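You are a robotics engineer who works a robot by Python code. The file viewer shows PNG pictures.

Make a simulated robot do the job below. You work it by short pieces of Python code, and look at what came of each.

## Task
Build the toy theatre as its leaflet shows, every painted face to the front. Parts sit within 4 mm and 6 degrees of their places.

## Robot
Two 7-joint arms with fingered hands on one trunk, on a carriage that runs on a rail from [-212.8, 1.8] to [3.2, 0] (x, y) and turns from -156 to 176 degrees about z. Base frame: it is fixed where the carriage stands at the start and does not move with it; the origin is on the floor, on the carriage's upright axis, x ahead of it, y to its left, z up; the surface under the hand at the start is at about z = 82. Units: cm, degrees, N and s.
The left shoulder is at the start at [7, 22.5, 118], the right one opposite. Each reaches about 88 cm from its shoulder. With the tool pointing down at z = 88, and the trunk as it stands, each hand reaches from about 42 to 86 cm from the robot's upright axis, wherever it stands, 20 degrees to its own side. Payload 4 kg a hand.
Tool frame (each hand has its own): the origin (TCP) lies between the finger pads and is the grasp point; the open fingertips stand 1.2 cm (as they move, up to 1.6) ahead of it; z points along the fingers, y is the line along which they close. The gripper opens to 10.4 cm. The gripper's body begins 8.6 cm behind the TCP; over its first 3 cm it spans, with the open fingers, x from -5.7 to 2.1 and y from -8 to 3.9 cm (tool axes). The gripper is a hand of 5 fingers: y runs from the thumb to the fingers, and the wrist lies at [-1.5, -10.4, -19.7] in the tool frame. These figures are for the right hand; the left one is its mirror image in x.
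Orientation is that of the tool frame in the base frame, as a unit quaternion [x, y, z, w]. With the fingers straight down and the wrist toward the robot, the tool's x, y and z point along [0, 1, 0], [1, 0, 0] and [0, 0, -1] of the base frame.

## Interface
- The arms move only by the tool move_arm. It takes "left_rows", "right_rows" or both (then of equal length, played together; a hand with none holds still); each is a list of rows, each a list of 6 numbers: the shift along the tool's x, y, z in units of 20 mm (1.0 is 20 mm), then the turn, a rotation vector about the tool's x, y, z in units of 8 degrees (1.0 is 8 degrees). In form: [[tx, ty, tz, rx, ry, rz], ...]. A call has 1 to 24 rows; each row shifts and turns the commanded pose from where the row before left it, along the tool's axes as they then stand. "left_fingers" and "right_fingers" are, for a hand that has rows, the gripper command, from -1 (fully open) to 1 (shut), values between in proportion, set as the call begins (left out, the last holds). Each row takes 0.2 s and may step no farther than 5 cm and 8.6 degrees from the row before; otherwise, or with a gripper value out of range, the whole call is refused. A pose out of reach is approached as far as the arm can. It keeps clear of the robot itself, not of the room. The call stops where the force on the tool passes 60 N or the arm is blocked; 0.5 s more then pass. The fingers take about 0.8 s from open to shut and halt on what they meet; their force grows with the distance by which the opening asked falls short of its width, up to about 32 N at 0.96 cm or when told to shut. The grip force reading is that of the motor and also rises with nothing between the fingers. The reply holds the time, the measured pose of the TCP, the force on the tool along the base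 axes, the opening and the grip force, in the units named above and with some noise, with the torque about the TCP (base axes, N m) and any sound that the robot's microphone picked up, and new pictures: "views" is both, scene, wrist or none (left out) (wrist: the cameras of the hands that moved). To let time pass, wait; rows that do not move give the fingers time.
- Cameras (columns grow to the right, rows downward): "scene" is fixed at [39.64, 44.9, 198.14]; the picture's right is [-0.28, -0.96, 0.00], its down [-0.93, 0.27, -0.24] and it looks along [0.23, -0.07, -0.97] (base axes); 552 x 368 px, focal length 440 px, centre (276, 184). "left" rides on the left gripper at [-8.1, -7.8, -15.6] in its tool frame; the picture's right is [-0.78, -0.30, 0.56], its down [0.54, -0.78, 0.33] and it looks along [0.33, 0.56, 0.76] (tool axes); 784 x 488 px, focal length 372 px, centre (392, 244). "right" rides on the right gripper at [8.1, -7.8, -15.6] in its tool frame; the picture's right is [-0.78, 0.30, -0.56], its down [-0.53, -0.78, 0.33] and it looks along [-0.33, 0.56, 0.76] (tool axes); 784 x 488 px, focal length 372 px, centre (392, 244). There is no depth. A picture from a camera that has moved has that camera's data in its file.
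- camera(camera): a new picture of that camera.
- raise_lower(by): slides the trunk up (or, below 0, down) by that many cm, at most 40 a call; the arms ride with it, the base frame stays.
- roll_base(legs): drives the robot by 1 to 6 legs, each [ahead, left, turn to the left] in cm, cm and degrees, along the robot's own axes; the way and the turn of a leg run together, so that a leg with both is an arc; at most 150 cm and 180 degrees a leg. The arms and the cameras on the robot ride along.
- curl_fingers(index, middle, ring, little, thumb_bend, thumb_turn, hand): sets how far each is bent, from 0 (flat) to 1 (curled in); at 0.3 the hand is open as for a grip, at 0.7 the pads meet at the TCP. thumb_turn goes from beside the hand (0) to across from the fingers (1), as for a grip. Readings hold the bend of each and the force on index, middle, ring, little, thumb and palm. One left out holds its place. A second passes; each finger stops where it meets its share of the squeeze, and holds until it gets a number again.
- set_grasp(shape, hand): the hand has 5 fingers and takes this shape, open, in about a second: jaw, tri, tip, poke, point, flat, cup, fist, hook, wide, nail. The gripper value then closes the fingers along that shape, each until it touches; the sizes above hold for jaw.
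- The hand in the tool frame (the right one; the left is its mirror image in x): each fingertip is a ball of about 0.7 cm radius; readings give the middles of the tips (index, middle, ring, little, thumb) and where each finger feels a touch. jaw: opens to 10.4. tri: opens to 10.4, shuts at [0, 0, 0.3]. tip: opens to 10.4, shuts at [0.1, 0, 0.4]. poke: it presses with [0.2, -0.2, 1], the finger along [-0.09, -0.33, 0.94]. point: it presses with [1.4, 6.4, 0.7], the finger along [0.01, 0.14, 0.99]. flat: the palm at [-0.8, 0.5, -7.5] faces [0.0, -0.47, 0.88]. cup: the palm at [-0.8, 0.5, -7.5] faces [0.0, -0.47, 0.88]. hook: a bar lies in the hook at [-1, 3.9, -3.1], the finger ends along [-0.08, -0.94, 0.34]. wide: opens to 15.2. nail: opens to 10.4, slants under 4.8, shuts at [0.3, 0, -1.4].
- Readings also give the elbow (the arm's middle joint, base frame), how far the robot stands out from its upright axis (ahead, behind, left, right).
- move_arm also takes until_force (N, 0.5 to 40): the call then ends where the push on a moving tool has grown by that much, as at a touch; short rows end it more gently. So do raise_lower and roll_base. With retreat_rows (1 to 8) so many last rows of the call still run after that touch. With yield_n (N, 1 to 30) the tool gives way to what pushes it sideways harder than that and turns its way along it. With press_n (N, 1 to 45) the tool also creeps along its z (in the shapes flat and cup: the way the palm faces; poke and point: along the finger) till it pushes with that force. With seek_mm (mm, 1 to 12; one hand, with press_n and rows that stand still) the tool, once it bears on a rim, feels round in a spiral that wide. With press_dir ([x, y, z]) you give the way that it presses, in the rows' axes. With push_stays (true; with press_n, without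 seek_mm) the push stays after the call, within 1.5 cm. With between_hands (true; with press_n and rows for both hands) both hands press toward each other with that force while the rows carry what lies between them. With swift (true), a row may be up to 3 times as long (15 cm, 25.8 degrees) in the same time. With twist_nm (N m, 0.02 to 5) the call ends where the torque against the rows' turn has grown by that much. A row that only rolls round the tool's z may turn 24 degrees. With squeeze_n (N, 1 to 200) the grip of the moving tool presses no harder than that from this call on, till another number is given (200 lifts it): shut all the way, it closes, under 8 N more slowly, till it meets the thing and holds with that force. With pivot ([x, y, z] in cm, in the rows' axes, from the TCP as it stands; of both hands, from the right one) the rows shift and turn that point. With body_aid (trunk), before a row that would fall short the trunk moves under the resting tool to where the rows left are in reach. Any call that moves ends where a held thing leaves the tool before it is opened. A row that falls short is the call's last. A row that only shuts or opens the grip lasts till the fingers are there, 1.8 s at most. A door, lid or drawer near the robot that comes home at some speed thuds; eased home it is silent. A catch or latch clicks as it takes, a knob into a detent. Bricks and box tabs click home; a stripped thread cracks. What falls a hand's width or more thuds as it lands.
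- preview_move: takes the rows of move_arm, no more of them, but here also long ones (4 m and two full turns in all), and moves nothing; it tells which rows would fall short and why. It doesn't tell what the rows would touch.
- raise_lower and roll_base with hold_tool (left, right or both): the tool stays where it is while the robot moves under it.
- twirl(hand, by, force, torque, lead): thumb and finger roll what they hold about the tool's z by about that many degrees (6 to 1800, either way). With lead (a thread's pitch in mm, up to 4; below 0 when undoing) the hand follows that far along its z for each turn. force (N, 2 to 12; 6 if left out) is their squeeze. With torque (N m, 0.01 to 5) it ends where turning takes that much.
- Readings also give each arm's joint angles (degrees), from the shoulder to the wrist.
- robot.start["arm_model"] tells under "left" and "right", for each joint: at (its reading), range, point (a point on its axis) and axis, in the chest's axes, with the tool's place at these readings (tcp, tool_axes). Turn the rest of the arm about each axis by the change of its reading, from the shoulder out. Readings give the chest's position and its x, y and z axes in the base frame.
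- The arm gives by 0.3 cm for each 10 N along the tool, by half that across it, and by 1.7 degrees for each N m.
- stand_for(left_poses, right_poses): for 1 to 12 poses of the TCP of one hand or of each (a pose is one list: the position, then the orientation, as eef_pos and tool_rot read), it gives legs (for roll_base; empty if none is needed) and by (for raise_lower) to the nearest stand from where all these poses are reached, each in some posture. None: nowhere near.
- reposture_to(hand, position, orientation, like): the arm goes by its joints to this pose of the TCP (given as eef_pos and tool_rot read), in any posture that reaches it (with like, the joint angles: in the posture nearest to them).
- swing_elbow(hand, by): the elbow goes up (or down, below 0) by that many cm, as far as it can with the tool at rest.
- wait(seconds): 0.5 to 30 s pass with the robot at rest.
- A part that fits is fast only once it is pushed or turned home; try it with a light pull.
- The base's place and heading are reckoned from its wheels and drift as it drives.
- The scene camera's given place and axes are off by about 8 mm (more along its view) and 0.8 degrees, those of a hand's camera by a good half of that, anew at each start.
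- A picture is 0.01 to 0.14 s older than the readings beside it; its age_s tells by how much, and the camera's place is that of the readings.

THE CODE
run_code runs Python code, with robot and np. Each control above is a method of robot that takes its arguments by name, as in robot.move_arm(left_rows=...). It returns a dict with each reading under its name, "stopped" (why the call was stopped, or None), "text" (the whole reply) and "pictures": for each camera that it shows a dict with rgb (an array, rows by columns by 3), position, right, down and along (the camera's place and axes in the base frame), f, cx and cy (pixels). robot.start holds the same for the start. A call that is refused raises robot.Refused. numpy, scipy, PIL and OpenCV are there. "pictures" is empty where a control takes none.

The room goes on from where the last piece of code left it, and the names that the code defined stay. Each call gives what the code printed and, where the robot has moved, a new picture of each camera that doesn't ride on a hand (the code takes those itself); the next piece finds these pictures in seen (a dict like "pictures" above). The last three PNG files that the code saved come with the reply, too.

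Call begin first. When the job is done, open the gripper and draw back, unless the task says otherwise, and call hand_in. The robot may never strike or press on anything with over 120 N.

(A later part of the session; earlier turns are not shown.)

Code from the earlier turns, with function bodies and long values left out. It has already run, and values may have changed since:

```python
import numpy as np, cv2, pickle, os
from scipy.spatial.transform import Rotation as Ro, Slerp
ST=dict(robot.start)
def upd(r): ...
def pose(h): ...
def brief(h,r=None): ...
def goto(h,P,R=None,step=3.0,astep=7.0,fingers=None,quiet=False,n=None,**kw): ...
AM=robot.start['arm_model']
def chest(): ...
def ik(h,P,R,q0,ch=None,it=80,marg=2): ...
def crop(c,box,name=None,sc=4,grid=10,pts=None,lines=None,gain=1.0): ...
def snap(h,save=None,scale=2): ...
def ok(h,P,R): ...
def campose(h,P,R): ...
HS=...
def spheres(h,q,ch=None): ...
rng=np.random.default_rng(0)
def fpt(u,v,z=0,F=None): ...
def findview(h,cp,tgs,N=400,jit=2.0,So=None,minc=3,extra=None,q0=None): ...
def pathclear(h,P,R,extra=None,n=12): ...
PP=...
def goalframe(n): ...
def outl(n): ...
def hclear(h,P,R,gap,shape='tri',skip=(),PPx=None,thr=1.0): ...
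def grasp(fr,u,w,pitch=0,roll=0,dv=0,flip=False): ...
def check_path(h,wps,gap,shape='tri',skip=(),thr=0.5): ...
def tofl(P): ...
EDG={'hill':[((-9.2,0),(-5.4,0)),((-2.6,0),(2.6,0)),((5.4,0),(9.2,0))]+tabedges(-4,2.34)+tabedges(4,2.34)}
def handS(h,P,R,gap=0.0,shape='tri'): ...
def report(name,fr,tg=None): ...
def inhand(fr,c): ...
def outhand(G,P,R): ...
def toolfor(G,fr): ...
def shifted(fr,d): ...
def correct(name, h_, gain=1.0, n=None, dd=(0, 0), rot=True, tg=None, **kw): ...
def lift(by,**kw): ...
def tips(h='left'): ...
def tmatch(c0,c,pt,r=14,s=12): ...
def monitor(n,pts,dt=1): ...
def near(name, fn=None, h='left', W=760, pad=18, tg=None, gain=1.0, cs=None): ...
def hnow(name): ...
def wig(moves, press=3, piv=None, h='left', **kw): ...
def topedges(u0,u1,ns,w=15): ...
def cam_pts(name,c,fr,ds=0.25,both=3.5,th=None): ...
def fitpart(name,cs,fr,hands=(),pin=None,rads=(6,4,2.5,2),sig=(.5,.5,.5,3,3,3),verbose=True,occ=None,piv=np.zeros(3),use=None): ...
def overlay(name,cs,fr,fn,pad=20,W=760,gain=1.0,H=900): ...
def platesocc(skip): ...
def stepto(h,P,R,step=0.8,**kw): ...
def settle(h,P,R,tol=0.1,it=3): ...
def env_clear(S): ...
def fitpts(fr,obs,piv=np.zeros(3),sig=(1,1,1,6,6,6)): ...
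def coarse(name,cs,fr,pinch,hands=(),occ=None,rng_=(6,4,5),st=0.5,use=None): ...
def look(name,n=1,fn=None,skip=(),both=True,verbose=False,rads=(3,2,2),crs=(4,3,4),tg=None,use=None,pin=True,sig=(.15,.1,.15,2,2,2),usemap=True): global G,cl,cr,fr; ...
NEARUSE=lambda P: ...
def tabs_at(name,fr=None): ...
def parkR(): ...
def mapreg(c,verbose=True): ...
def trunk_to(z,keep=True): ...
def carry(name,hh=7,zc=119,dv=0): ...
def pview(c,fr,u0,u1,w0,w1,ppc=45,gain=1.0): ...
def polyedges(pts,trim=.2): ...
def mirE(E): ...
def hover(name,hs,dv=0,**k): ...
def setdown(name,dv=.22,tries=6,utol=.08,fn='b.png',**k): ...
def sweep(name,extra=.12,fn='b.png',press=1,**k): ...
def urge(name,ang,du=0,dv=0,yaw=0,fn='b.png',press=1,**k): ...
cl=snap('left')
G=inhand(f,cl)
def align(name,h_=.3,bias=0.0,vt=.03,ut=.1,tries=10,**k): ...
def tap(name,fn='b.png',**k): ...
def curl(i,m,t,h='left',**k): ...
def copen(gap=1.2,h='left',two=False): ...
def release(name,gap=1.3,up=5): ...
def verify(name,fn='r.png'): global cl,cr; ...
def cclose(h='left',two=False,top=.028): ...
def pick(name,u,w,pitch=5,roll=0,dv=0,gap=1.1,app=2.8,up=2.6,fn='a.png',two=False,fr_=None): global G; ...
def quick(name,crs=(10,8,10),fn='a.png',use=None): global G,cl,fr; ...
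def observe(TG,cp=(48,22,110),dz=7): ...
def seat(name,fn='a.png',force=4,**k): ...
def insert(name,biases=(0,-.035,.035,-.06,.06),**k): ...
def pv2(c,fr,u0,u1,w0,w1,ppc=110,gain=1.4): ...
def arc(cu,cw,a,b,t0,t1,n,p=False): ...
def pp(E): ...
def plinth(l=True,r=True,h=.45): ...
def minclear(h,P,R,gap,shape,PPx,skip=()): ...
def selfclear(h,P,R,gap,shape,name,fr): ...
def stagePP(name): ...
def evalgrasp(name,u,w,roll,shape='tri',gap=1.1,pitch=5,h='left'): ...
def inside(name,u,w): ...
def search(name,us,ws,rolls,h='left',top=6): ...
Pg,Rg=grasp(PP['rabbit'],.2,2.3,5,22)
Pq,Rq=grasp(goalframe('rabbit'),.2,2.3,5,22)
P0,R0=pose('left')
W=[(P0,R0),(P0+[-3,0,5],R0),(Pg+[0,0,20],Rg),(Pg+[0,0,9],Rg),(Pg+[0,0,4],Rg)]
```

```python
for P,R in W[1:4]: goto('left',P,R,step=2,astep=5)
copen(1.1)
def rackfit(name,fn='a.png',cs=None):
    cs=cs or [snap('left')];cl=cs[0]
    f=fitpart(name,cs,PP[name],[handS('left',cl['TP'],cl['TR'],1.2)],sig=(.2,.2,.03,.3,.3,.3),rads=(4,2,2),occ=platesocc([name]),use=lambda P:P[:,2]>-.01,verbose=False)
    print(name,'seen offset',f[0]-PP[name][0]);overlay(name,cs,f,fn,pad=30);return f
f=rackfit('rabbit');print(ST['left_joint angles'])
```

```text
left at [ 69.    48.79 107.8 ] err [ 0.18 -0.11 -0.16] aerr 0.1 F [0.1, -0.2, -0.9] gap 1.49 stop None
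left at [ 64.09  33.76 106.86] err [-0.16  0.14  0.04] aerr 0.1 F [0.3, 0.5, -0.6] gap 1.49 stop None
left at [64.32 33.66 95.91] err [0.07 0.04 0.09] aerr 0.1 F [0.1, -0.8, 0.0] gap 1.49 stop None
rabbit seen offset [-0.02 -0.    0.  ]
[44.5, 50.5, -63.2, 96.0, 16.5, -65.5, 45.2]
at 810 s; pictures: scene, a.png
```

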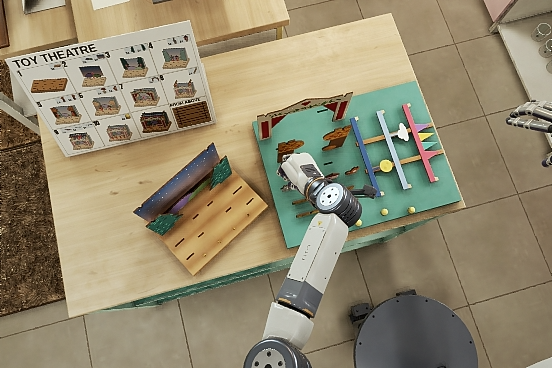

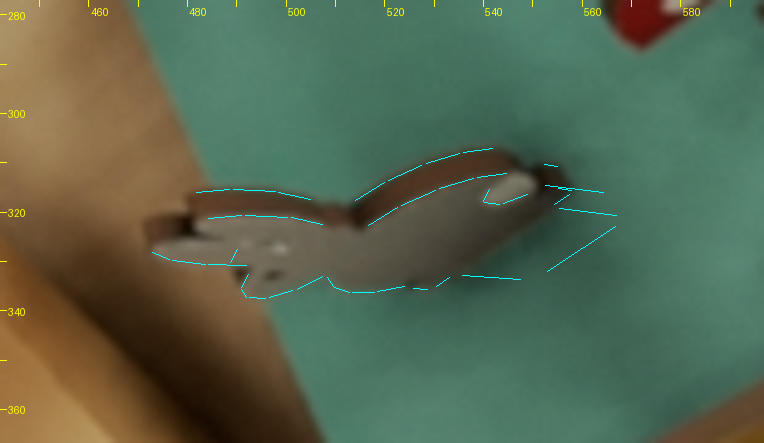

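```python
pick('rabbit',.2,2.3,pitch=5,roll=22,app=4.6,up=2.8)
```

```text
clearance {'rabbit': (0.39, [0.0, -1.3, 0.3], [64.3, 33.6, 89.5])}
settled err [-0.01  0.09 -0.06]
left pos [64.22 33.7  86.94] F [-0.3, 0.1, -0.3] M [0.02, 0.0, 0.02] gap 1.39 ff [0.0, 0.0, 0.1, 0.0, 0.0, 0.0] stop None
[-0.03  0.08  0.12]
820.7 [[-0.52, 0.88, 0.25], [1.16, 0.73, 0.41]] [-0.06, -0.56, 0.06] [[-0.56, 0.25, 0.22], [1.08, 0.35, 0.23], None, None, [0.04, -0.04, 0.17]] [2.0, 8.0, 0.0, 0.1, 11.9, 0.0] [0.7, 0.7, 1.0, 1.0, 0.68, 1.0]
left pos [64.26 33.85 86.86] F [-2.4, 0.2, -0.4] M [0.01, 0.0, -0.09] gap 0.04 ff [2.0, 8.0, 0.0, 0.1, 11.9, 0.0] stop None
left pos [64.35 33.6  89.58] F [-1.0, 0.5, -0.6] M [-0.05, 0.0, -0.01] gap 0.13 ff [5.2, 5.9, 0.0, 0.1, 11.2, 0.0] stop None
824.2 [[-0.5, 1.05, 0.28], [1.03, 0.58, 0.22]] [-0.21, -0.4, 0.05] [[-0.73, 0.72, 0.18], [0.94, 0.19, 0.09], None, None, [0.01, 0.0, 0.14]] [5.3, 6.0, 0.0, 0.0, 11.1, 0.0] [0.68, 0.71, 1.0, 1.0, 0.68, 1.0]
at 824 s; pictures: scene, a.png
```

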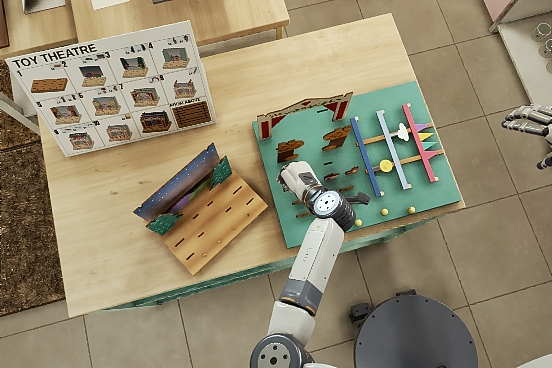

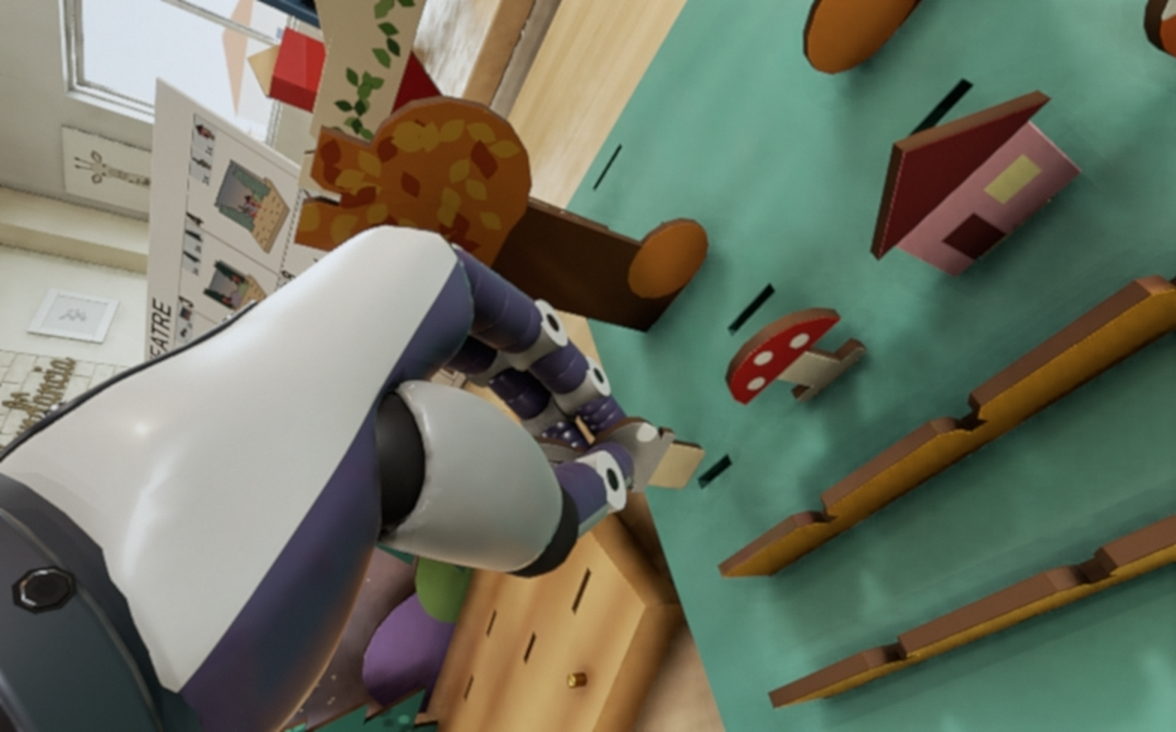

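```python
G0=G
quick('rabbit',crs=(14,8,24));crop(cl,(350,240,500,360),'b.png',6)
```

```text
change [ 1.32  3.6  22.85] foot [64.46 33.97 85.22]
at 824 s; pictures: a.png, b.png
```

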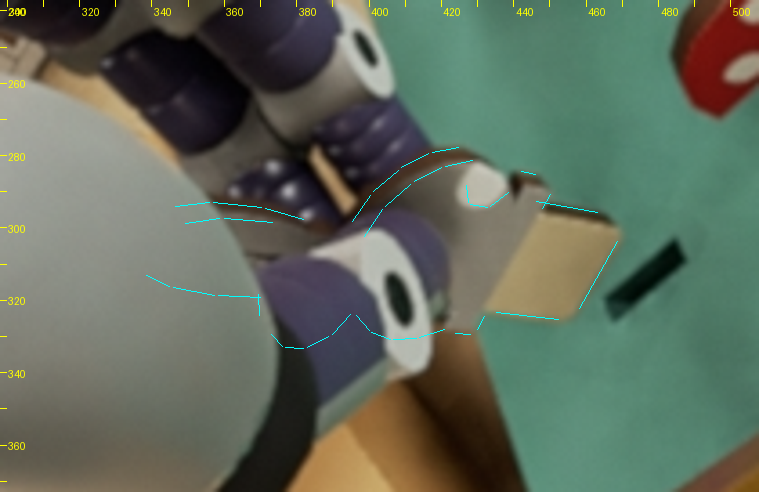

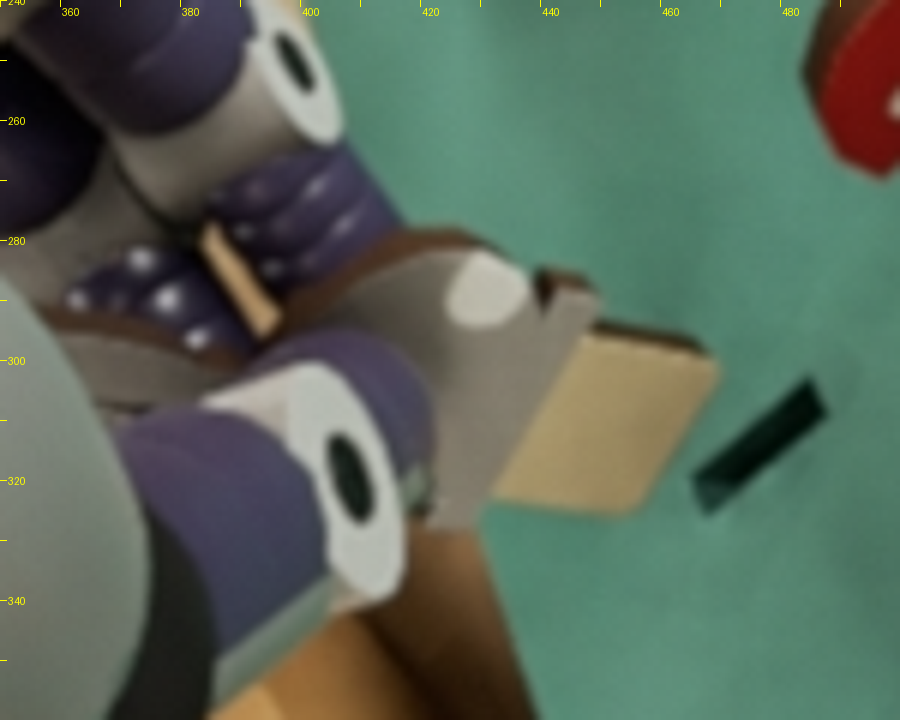

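```python
for m in(.705,.697):
    upd(robot.curl_fingers(hand='left',middle=m));upd(robot.wait(seconds=.5));tips()
G=G0;quick('rabbit',crs=(10,8,24))
```

```text
825.6 [[-0.53, 1.11, 0.28], [1.29, 0.94, 0.59]] [-0.16, -0.32, -0.11] [[-0.6, 0.66, 0.11], [1.38, 0.56, 0.44], None, None, [0.03, 0.16, 0.13]] [5.1, 2.5, 0.0, 0.1, 7.6, 0.0] [0.68, 0.66, 1.0, 1.0, 0.67, 1.0]
827.0 [[-0.53, 1.11, 0.28], [0.99, 0.73, 0.32]] [-0.16, -0.32, -0.11] [[-0.61, 0.73, 0.22], [0.95, 0.35, 0.22], None, None, [-0.04, 0.18, 0.12]] [5.3, 4.6, 0.1, 0.0, 9.8, 0.0] [0.68, 0.7, 1.0, 1.0, 0.67, 1.0]
change [-0.54  9.41 24.17] foot [64.18 34.4  85.17]
at 827 s; pictures: scene, a.png
```

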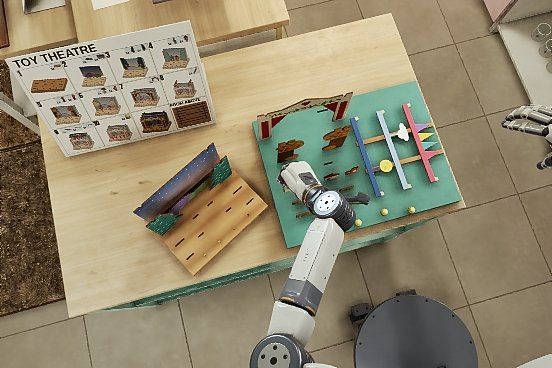

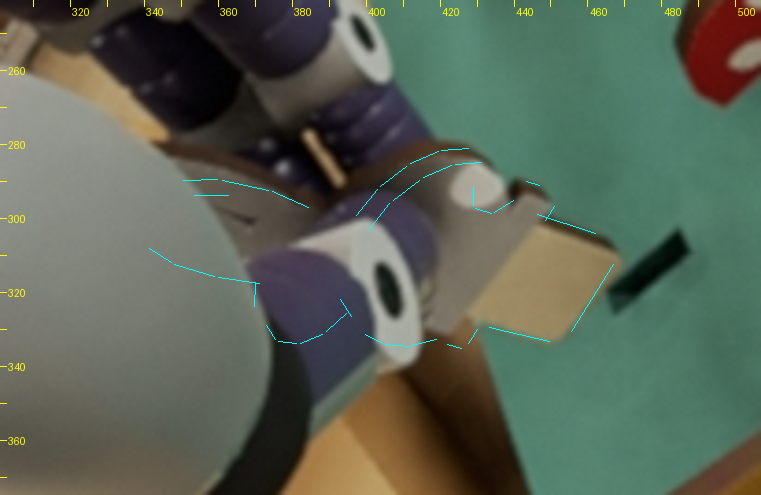

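```python
upd(robot.curl_fingers(hand='left',middle=.685));upd(robot.wait(seconds=.5));tips()
cl=snap('left');crop(cl,(330,230,500,360),'b.png',6);print(ST['text'][-900:])
```

```text
828.8 [[-0.53, 1.11, 0.28], [1.02, 0.92, 0.3]] [-0.15, -0.24, -0.09] [[-0.56, 0.77, 0.14], [0.98, 0.42, 0.08], None, None, [-0.11, 0.15, 0.1]] [5.4, 4.0, 0.0, 0.0, 9.7, 0.0] [0.68, 0.7, 1.0, 1.0, 0.67, 1.0]
es: [42.2, 48.2, -65.7, 90.8, 12.2, -61.0, 48.2]
left_elbow: [27.02, 46.31, 115.48]
right_eef_pos: [53.93, -12.01, 114.11]
right_tool_rot: [0.491, 0.854, 0.152, 0.084]
right_contact_force: [-0.3, -0.2, -0.3]
right_mean force: [-0.27, 0.01, -0.31]
right_moment: [0.02, 0.0, 0.0]
right_finger_gap: 10.19
right_finger_force: 0.1
right_shape: jaw
right_bend: [0.31, 0.3, 0.3, 0.31, 0.3, 0.97]
right_finger forces: [0.0, 0.0, 0.1, 0.1, 0.1, 0.1]
right_fingertips: [[0.69, 5.81, 0.33], [-1.14, 5.91, 0.44], [-2.62, 6.01, 0.01], [-4.35, 5.72, -1.98], [-0.04, -6.0, 0.11]]
right_joint angles: [55.3, 56.2, -58.4, 131.5, -140.0, 58.8, -135.4]
right_elbow: [26.99, -50.18, 121.95]
trunk travel left (down, up): [-82.4, 11.6]
robot x, y, heading: [3.21, -0.22, -0.4]
stands out: [65.8, 237.8, 54.4, 57.1]
chest position: [3.0, 0.01, 132.66]
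chest axes: [[1.0, -0.0062, 0.0], [0.0062, 1.0, 0.0], [0.0, 0.0, 1.0]]
at 829 s; pictures: scene, b.png
```

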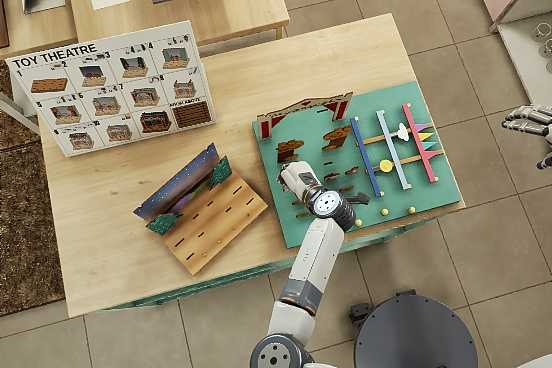

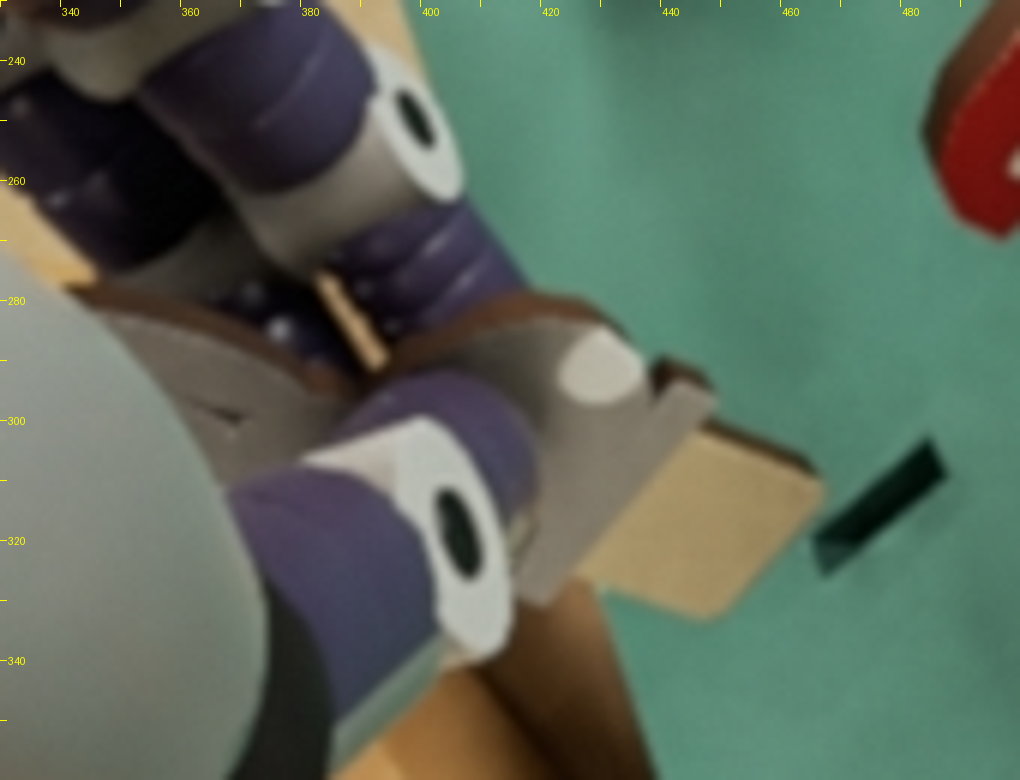

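```python
f0=outhand(G0,cl['TP'],cl['TR']);f0=shifted(f0,[0,.4,0])
obs=[(cl,(.87,0),(446.7,302)),(cl,(.83,-1.76),(467.5,311.3)),(cl,(-.83,-1.76),(448.7,333.3)),(cl,(-.87,0),(426.3,326.7)),(cl,(1.12,1.17),(430,291.3)),(cl,(1.3,.45),(445,293.3)),(cl,(1.3,0),(449.2,297))]
fr=fitpts(f0,obs,piv=[.2,0,2.3],sig=(.15,.1,.15,15,15,15))
fr=fitpart('rabbit',[cl],fr,[handS('left',cl['TP'],cl['TR'])],sig=(.1,.1,.1,3,3,3),rads=(3,2,2),piv=[.2,0,2.3],verbose=False)
print(Ro.from_matrix(f0[1].T@fr[1]).as_rotvec(degrees=True),f0[1].T@(fr[0]+fr[1]@[.2,0,2.3]-f0[0]));overlay('rabbit',[cl],fr,'a.png',pad=30);G=inhand(fr,cl)
P,R=toolfor(G,goalframe('rabbit'));print(P,hclear('left',P,R,.6,skip=['rabbit'],thr=2),ik('left',P,R,ST['left_joint angles']))
```

```text
pt res [-1.6  0.2 -0.1  0.3  0.7  0.1 -0.3 -0.5  1.7  0.7 -1.1  0.2  0.8 -1. ]
[-7.03  9.81 16.14] [0.21 0.03 2.42]
[63.54 58.61 86.83] {'firL': (0.59, [4.6, 1.6, -4.7]), 'hill': (1.34, [1.0, 3.5, -2.8])} (array([ 35.82,  61.13, -60.55,  65.27,  17.58, -24.33,  55.53]), 0.01908414920414725)
at 829 s; pictures: a.png
```

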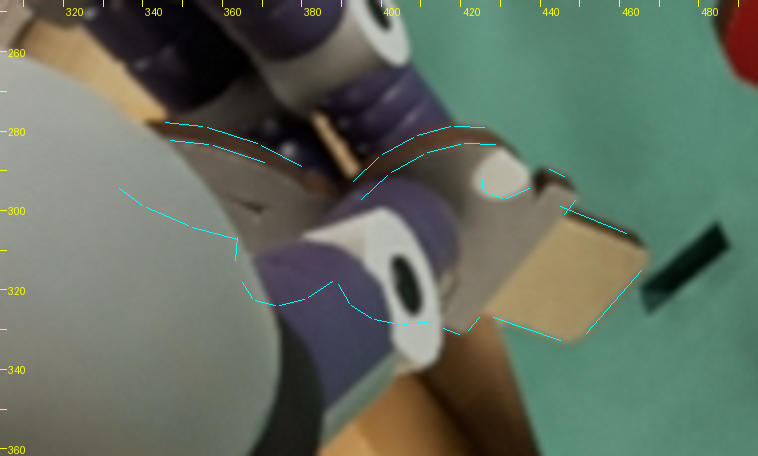

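```python
carry('rabbit',hh=6,zc=104,dv=-.4)
print(HS)
def segclear(c,X,S):
    d=X-c;L=np.linalg.norm(d);d=d/L;t=np.clip((S[:,:3]-c)@d,0,L-1.5);return (np.linalg.norm(S[:,:3]-(c+t[:,None]*d),axis=1)-S[:,3]).min()
def viewcands(TG,Ps,n=3000,box=((38,62),(8,50),(94,114))):
    SS=np.concatenate([handS('left',P,R,.3) for P,R in Ps]);out=[];occ=platesocc([])
    for _ in range(n):
        c=np.array([rng.uniform(*b) for b in box]);m=min(segclear(c,X,SS) for X in TG)
        if m<.4 or (np.linalg.norm(SS[:,:3]-c,axis=1)-SS[:,3]).min()<7:continue
        if occ({'position':c},np.array(TG)).any():continue
        out.append((np.linalg.norm(c-np.mean(TG,0)),m,c))
    out.sort(key=lambda x:x[0]);return out
P,R=toolfor(G,goalframe('rabbit'));TG=[fpt(-3.5,0,0),fpt(-1.7,0,0),fpt(-2.6,-.3,2)]
VC=viewcands(TG,[(P+[0,0,2],R),(P+[0,0,3.5],R)])
for d,m,c in VC[:200:8]:print(round(d,1),round(m,1),c.round(0),tofl(c))
```

```text
left pos [ 64.16  33.67 104.14] F [0.2, 0.1, 1.0] M [-0.03, 0.01, -0.02] gap 0.06 ff [5.7, 4.1, 0.0, 0.0, 9.5, 0.0] stop None
left at [63.41 58.36 94.55] err [ 0.22 -0.06 -0.08] aerr 0.5 F [0.1, 0.2, 0.1] gap 0.06 stop None
[[  0.6   5.9   0.3   1. ]
 [ -4.3   5.7  -1.9   1. ]
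 [ -2.8   6.    0.    1. ]
 [  0.   -6.    0.2   1. ]
 [ -1.5   4.   -7.    4. ]
 [ -1.5  -2.  -11.    5. ]
 [ -1.5 -10.4 -19.7   6.5]
 [  8.1  -7.8 -15.6   3.5]]
22.7 1.3 [60. 38. 94.] [ 13.67 -13.14   9.68]
25.0 0.8 [44. 48. 95.] [ -2.01 -23.07  10.58]
26.6 1.3 [57. 35. 94.] [ 15.4  -17.38  10.02]
27.3 0.8 [40. 50. 95.] [ -5.61 -25.19  11.09]
27.7 1.1 [ 62.  36. 100.] [ 16.86 -12.53  15.98]
28.4 1.2 [60. 34. 98.] [ 18.01 -14.78  13.56]
28.8 1.1 [53. 35. 97.] [ 13.1  -21.15  12.51]
29.1 0.8 [44. 42. 98.] [  3.25 -25.63  13.28]
29.6 1.3 [55. 33. 95.] [ 16.31 -20.44  10.86]
29.8 1.0 [ 61.  35. 103.] [ 16.68 -13.42  19.09]
30.0 0.8 [40. 45. 97.] [ -2.1  -27.58  12.72]
30.3 1.0 [ 54.  34. 100.] [ 14.47 -19.88  16.11]
30.4 0.9 [ 62.  37. 106.] [ 15.94 -12.16  21.56]
30.6 0.9 [48. 36. 99.] [ 10.08 -24.19  14.55]
30.8 1.0 [ 55.  34. 101.] [ 14.8  -19.63  16.89]
30.9 1.3 [60. 31. 98.] [ 20.23 -16.6   13.35]
31.0 1.4 [62. 30. 96.] [ 21.93 -15.58  11.68]
31.3 0.9 [43. 39. 97.] [  5.08 -28.14  12.19]
31.5 0.7 [41. 42. 99.] [  1.81 -27.75  15.09]
31.6 1.1 [56. 32. 99.] [ 17.89 -19.49  14.91]
31.7 0.7 [ 40.  44. 100.] [ -0.93 -27.93  15.77]
31.9 1.0 [39. 42. 94.] [  0.67 -30.45   9.94]
32.0 1.0 [41. 39. 95.] [  4.27 -29.6   11.01]
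32.1 1.3 [61. 30. 98.] [ 21.86 -16.18  13.84]
32.2 1.2 [ 61.  30. 100.] [ 21.39 -15.82  15.4 ]
at 840 s; pictures: scene
```

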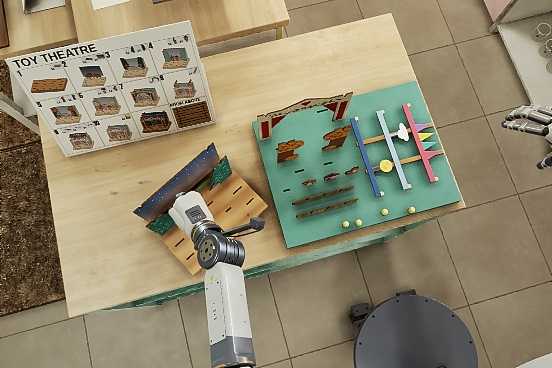

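```python
def observe2(TG,Ps,cps=((46,24,104),(44,28,100),(50,22,102),(42,30,104)),dz=8,jit=2.5,ms=.5,minc=2.5):
    So=spheres('left',ST['left_joint angles']);So=np.r_[So,So-[0,0,dz,0],So-[0,0,dz/2,0]]
    SS=np.concatenate([handS('left',P,R,.3) for P,R in Ps]);L=[];occ=platesocc([])
    for cp in cps:
        for k,P,R,q in findview('right',cp,TG,N=200,jit=jit,So=So,minc=minc):
            c=campose('right',P,R)[0];m=min(segclear(c,X,SS) for X in TG)
            if m>ms and not occ({'position':c},np.array(TG)).any():L.append((k+np.linalg.norm(c-np.mean(TG,0))/5,P,R,c,m))
    L.sort(key=lambda x:x[0]);print(len(L))
    for k,P,R,c,m in L[:10]:
        if pathclear('right',P,R,None).min()<1.5:continue
        if ok('right',P,R): goto('right',P,R);print('observer',c,tofl(c),m);return True
    return False
import time;t=time.time()
observe2(TG,[(P+[0,0,2],R),(P+[0,0,3.5],R)]);print(time.time()-t)
look('rabbit',crs=(5,5,8),pin=False,sig=(.2,.2,.2,3,3,3),fn='a.png',verbose=True);snap('right','b.png',1.5);
```

```text
views 18 7
views 4 1
views 11 2
views 21 0
10
right at [ 63.71  32.8  102.76] err [ 0.34 -0.12 -0.12] aerr 0.6 F [1.4, 0.3, 0.2] gap 10.19 stop None
observer [ 47.64  21.16 105.32] [ 23.08 -31.93  20.94] 1.0512155379342247
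11.91657042503357
reg: slots [6, 8] map [80, 48] rms [0.09, 0.15] floor d [ 0.02 -0.02  0.   -0.01] views [[-0.04, 0.04, 0.03, -0.05, -0.06, 0.03], [-0.02, 0.05, -0.01, 0.02, -0.04, -0.01]]
  left n 42 per edge {1: -0.7, 2: -0.2, 7: 0.0, 20: -0.1, 24: -0.3, 25: -0.1, 26: 0.0, 27: 0.0, 28: 1.4, 104: -0.3, 105: -0.2, 106: -0.1, 107: -0.6}
  right n 60 per edge {0: -0.4, 1: -0.3, 2: -0.0, 3: 0.3, 4: 0.3, 5: 0.2, 7: 0.7, 17: -0.2, 18: -0.1, 19: -0.1, 20: -0.1, 21: -0.5, 22: -0.0, 23: -0.7, 24: -0.3, 25: -0.1, 26: -0.2, 27: 0.2, 28: -0.5}
rabbit tab tip du,dv,h [ 0.15 -0.38  6.01] tilt(u) roll(v) yaw [-0.69 -0.39 -0.57]
at 845 s; pictures: scene, a.png, b.png
```

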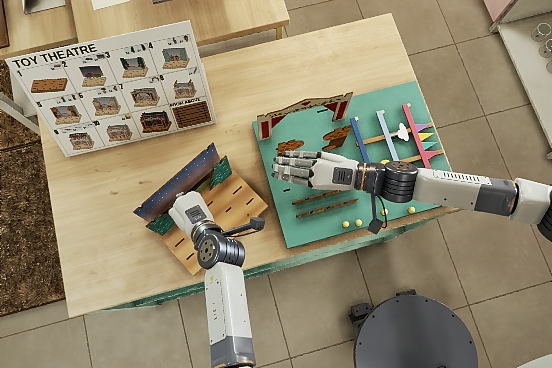

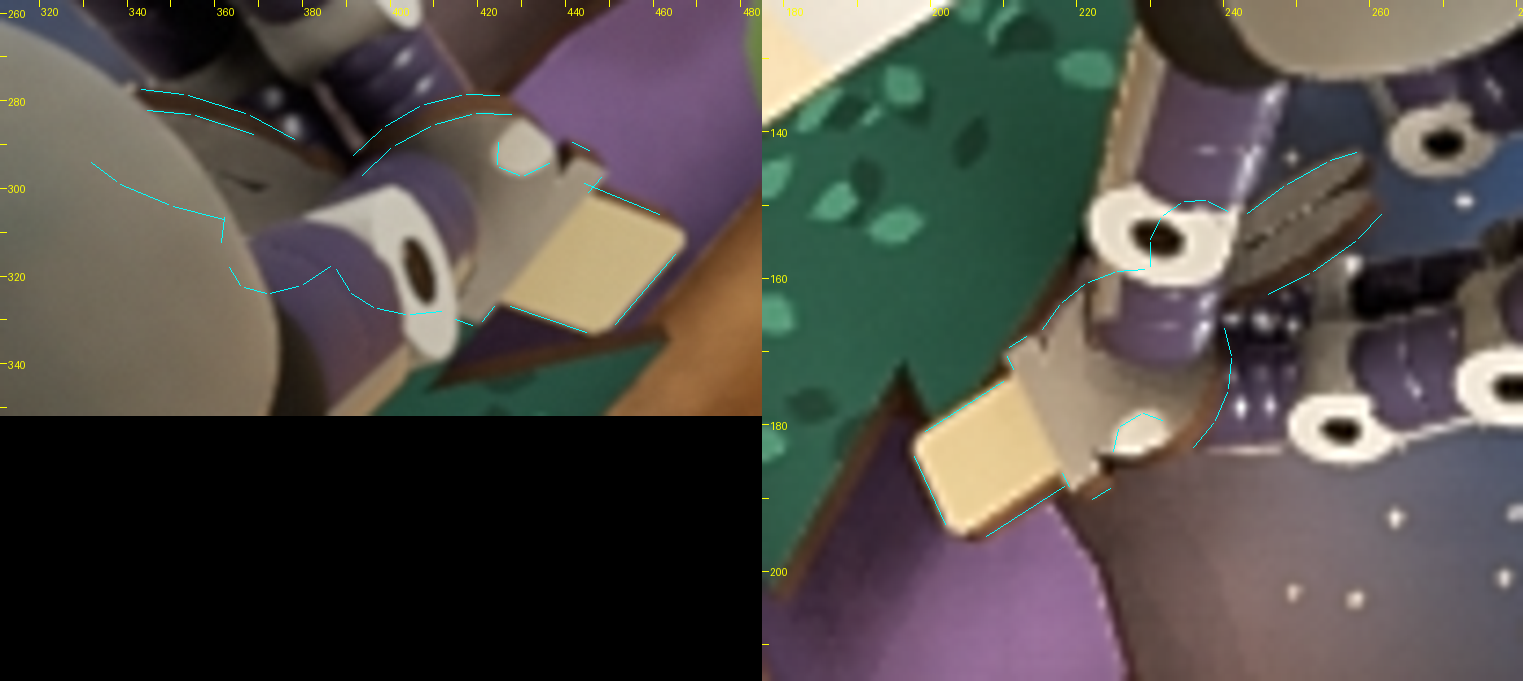

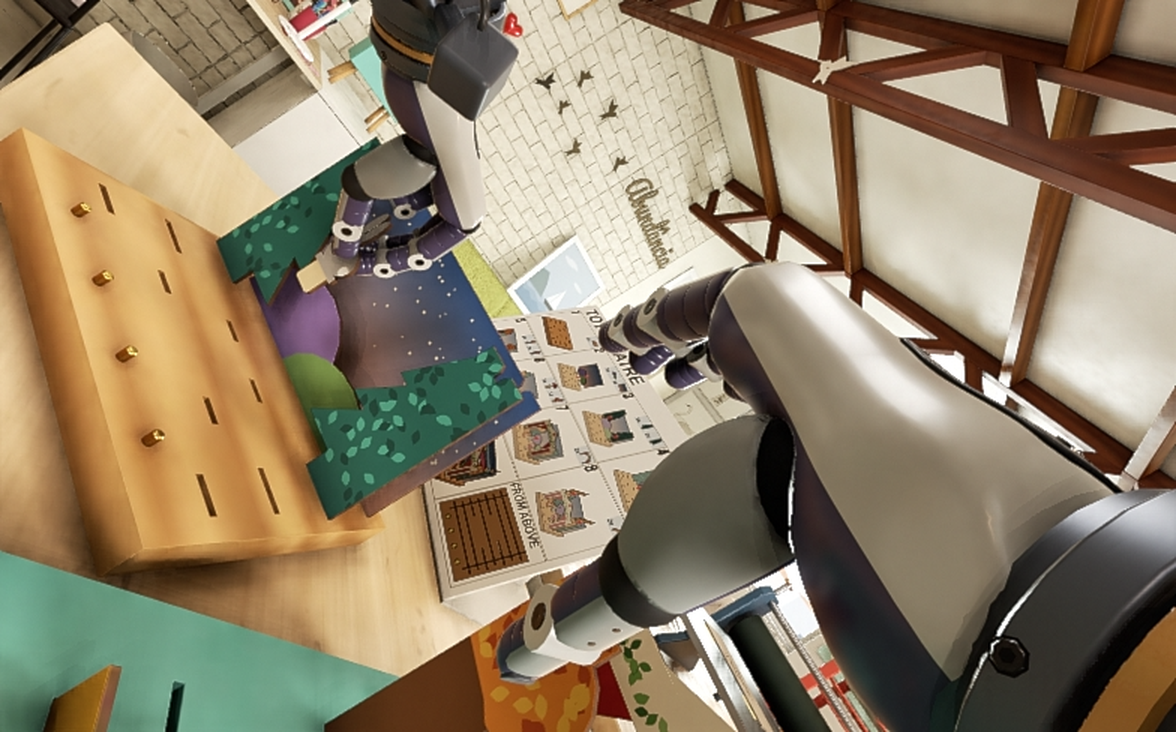

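```python
for n in('rabbit','mush','house','fox'): EDG[n]=EDG[n]+[((-.7,0),(.7,0),'p')]
KW=dict(pin=False,sig=(.15,.15,.15,2,2,2))
hover('rabbit',[3.5],dv=-.3,crs=(2,2,3),**KW);hover('rabbit',[1.3],dv=0,crs=(2,2,3),fn='a.png',**KW)
print(hclear('left',*toolfor(G,goalframe('rabbit')),.6,skip=['rabbit'],thr=2));brief('left');snap('right','b.png',1.5);
```

```text
rabbit tab tip du,dv,h [-0.04 -0.28  3.47] tilt(u) roll(v) yaw [ 0.46  0.08 -0.1 ]
rabbit tab tip du,dv,h [0.11 0.03 1.44] tilt(u) roll(v) yaw [-0.45 -0.76 -0.1 ]
{'firL': (0.66, [4.6, 1.6, -4.7]), 'hill': (1.29, [1.0, 3.5, -2.8])}
left pos [63.75 58.61 90.02] F [-0.7, -0.4, -0.2] M [0.03, 0.01, 0.0] gap 0.06 ff [5.6, 3.9, 0.0, 0.0, 9.5, 0.1] stop None
at 848 s; pictures: scene, a.png, b.png
```

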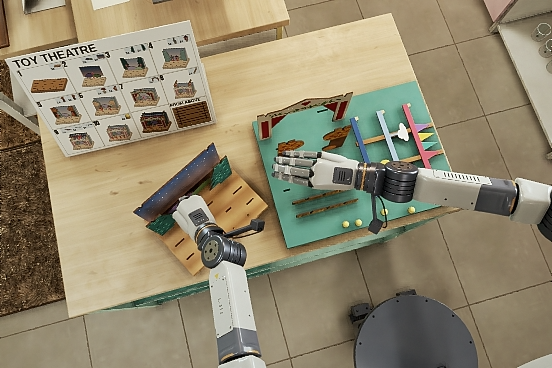

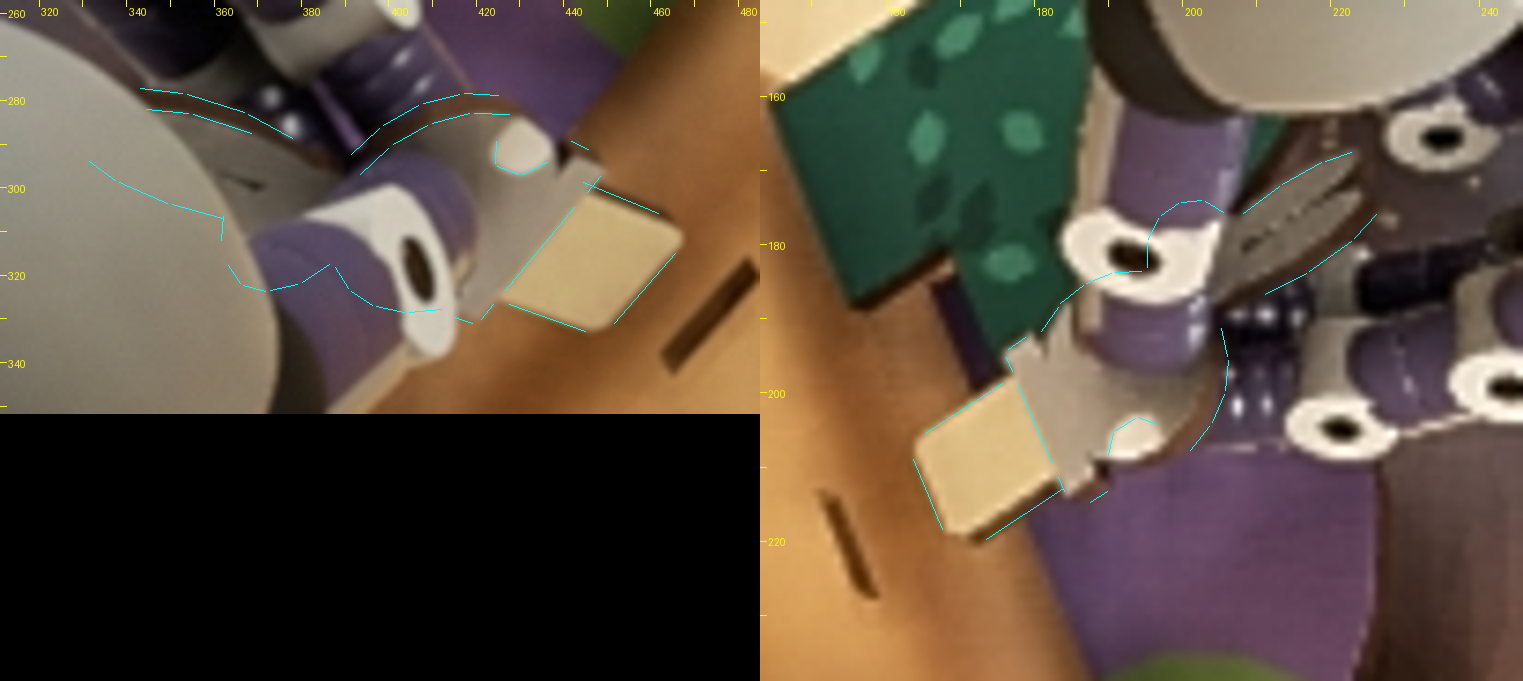

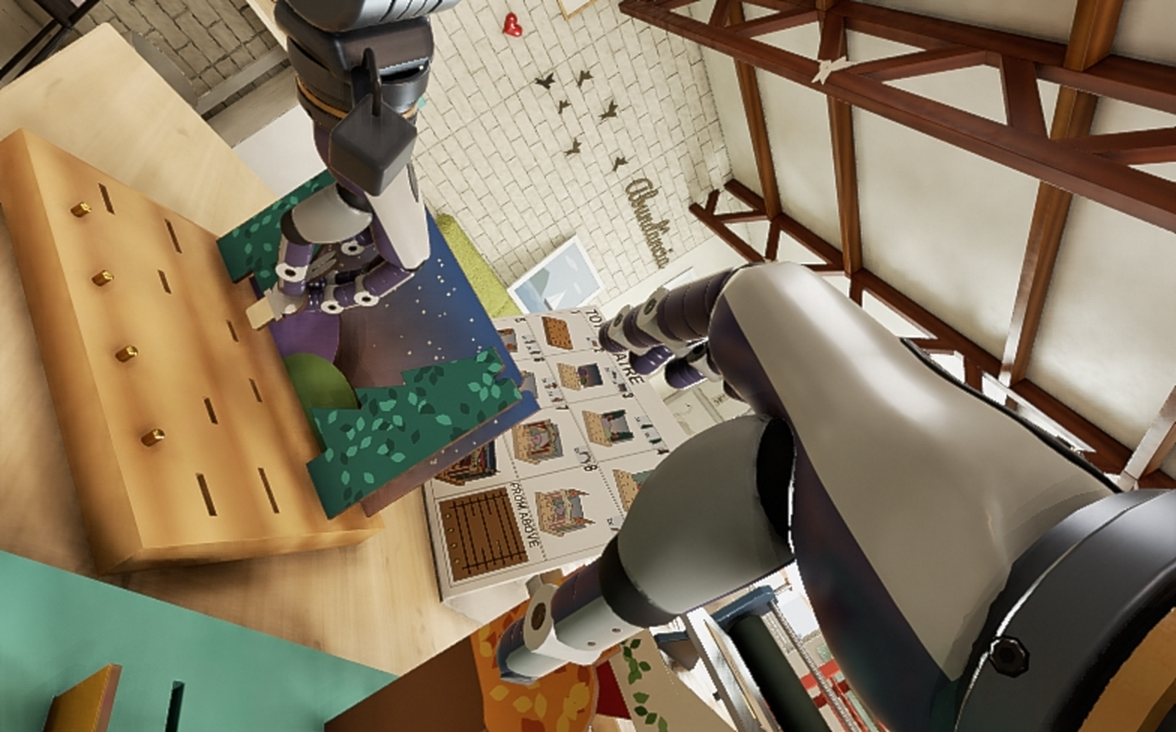

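```python
print(align('rabbit',**KW));print(tap('rabbit',**KW))
```

```text
rabbit tab tip du,dv,h [-0.12  0.05  0.54] tilt(u) roll(v) yaw [-0.32  0.3  -0.45]
rabbit tab tip du,dv,h [ 0.07 -0.08  0.27] tilt(u) roll(v) yaw [-0.01 -0.19 -0.12]
rabbit tab tip du,dv,h [-0.   -0.15  0.26] tilt(u) roll(v) yaw [ 0.06 -0.16  0.06]
rabbit tab tip du,dv,h [-0.02  0.03  0.27] tilt(u) roll(v) yaw [ 0.15 -0.13 -0.02]
rabbit tab tip du,dv,h [-0.03  0.03  0.26] tilt(u) roll(v) yaw [-0.05 -0.17 -0.04]
True
tap False [0.0, -1.3, 0.0]
rabbit tab tip du,dv,h [-0.01 -0.04 -0.42] tilt(u) roll(v) yaw [-0.78 -0.23  0.05]
True
at 856 s; pictures: scene, b.png
```

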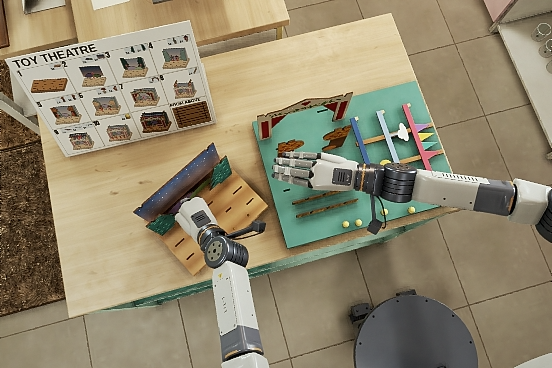

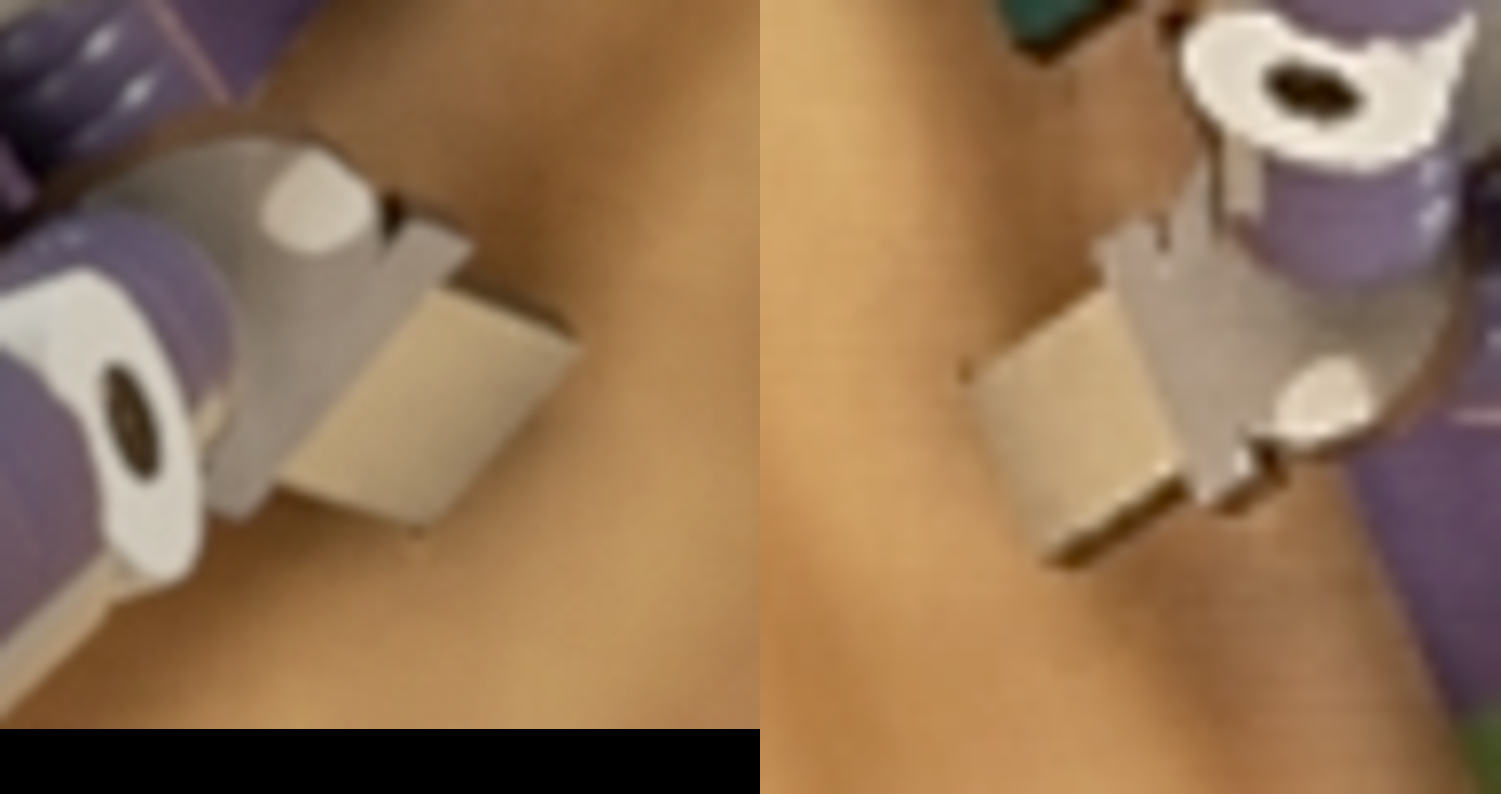

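```python
print(seat('rabbit',force=3.5,**KW));brief('left');tips();snap('right','b.png',1.5);
print(hclear('left',*pose('left'),1.0,skip=['rabbit'],thr=2))
```

```text
rabbit tab tip du,dv,h [-0.01 -0.04 -0.42] tilt(u) roll(v) yaw [-0.78 -0.23  0.05]
moved [ 0.09 -0.   -1.4 ] F [-0.16 -0.31  0.18] M [0.01 0.02 0.01] None
moved [ 0.01 -0.03 -0.02] F [-0.48  0.1   3.05] M [ 0.    0.01 -0.01] None
rabbit tab tip du,dv,h [-0.04 -0.09 -1.76] tilt(u) roll(v) yaw [-0.37  0.37  1.06]
True
left pos [63.5  58.62 86.64] F [-0.2, 0.1, 3.7] M [0.0, -0.03, 0.01] gap 0.06 ff [5.7, 4.4, 0.0, 0.0, 9.9, 0.1] stop None
860.5 [[-0.53, 1.11, 0.28], [1.01, 0.89, 0.19]] [-0.18, -0.26, -0.17] [[-0.6, 0.72, 0.17], [0.89, 0.42, 0.12], None, None, [-0.15, 0.19, 0.14]] [5.7, 4.4, 0.0, 0.0, 9.9, 0.1] [0.68, 0.7, 1.0, 1.0, 0.67, 1.0]
{'firL': (0.82, [4.6, 1.6, -4.7]), 'hill': (1.3, [1.0, 3.6, -2.8])}
at 860 s; pictures: scene, a.png, b.png
```

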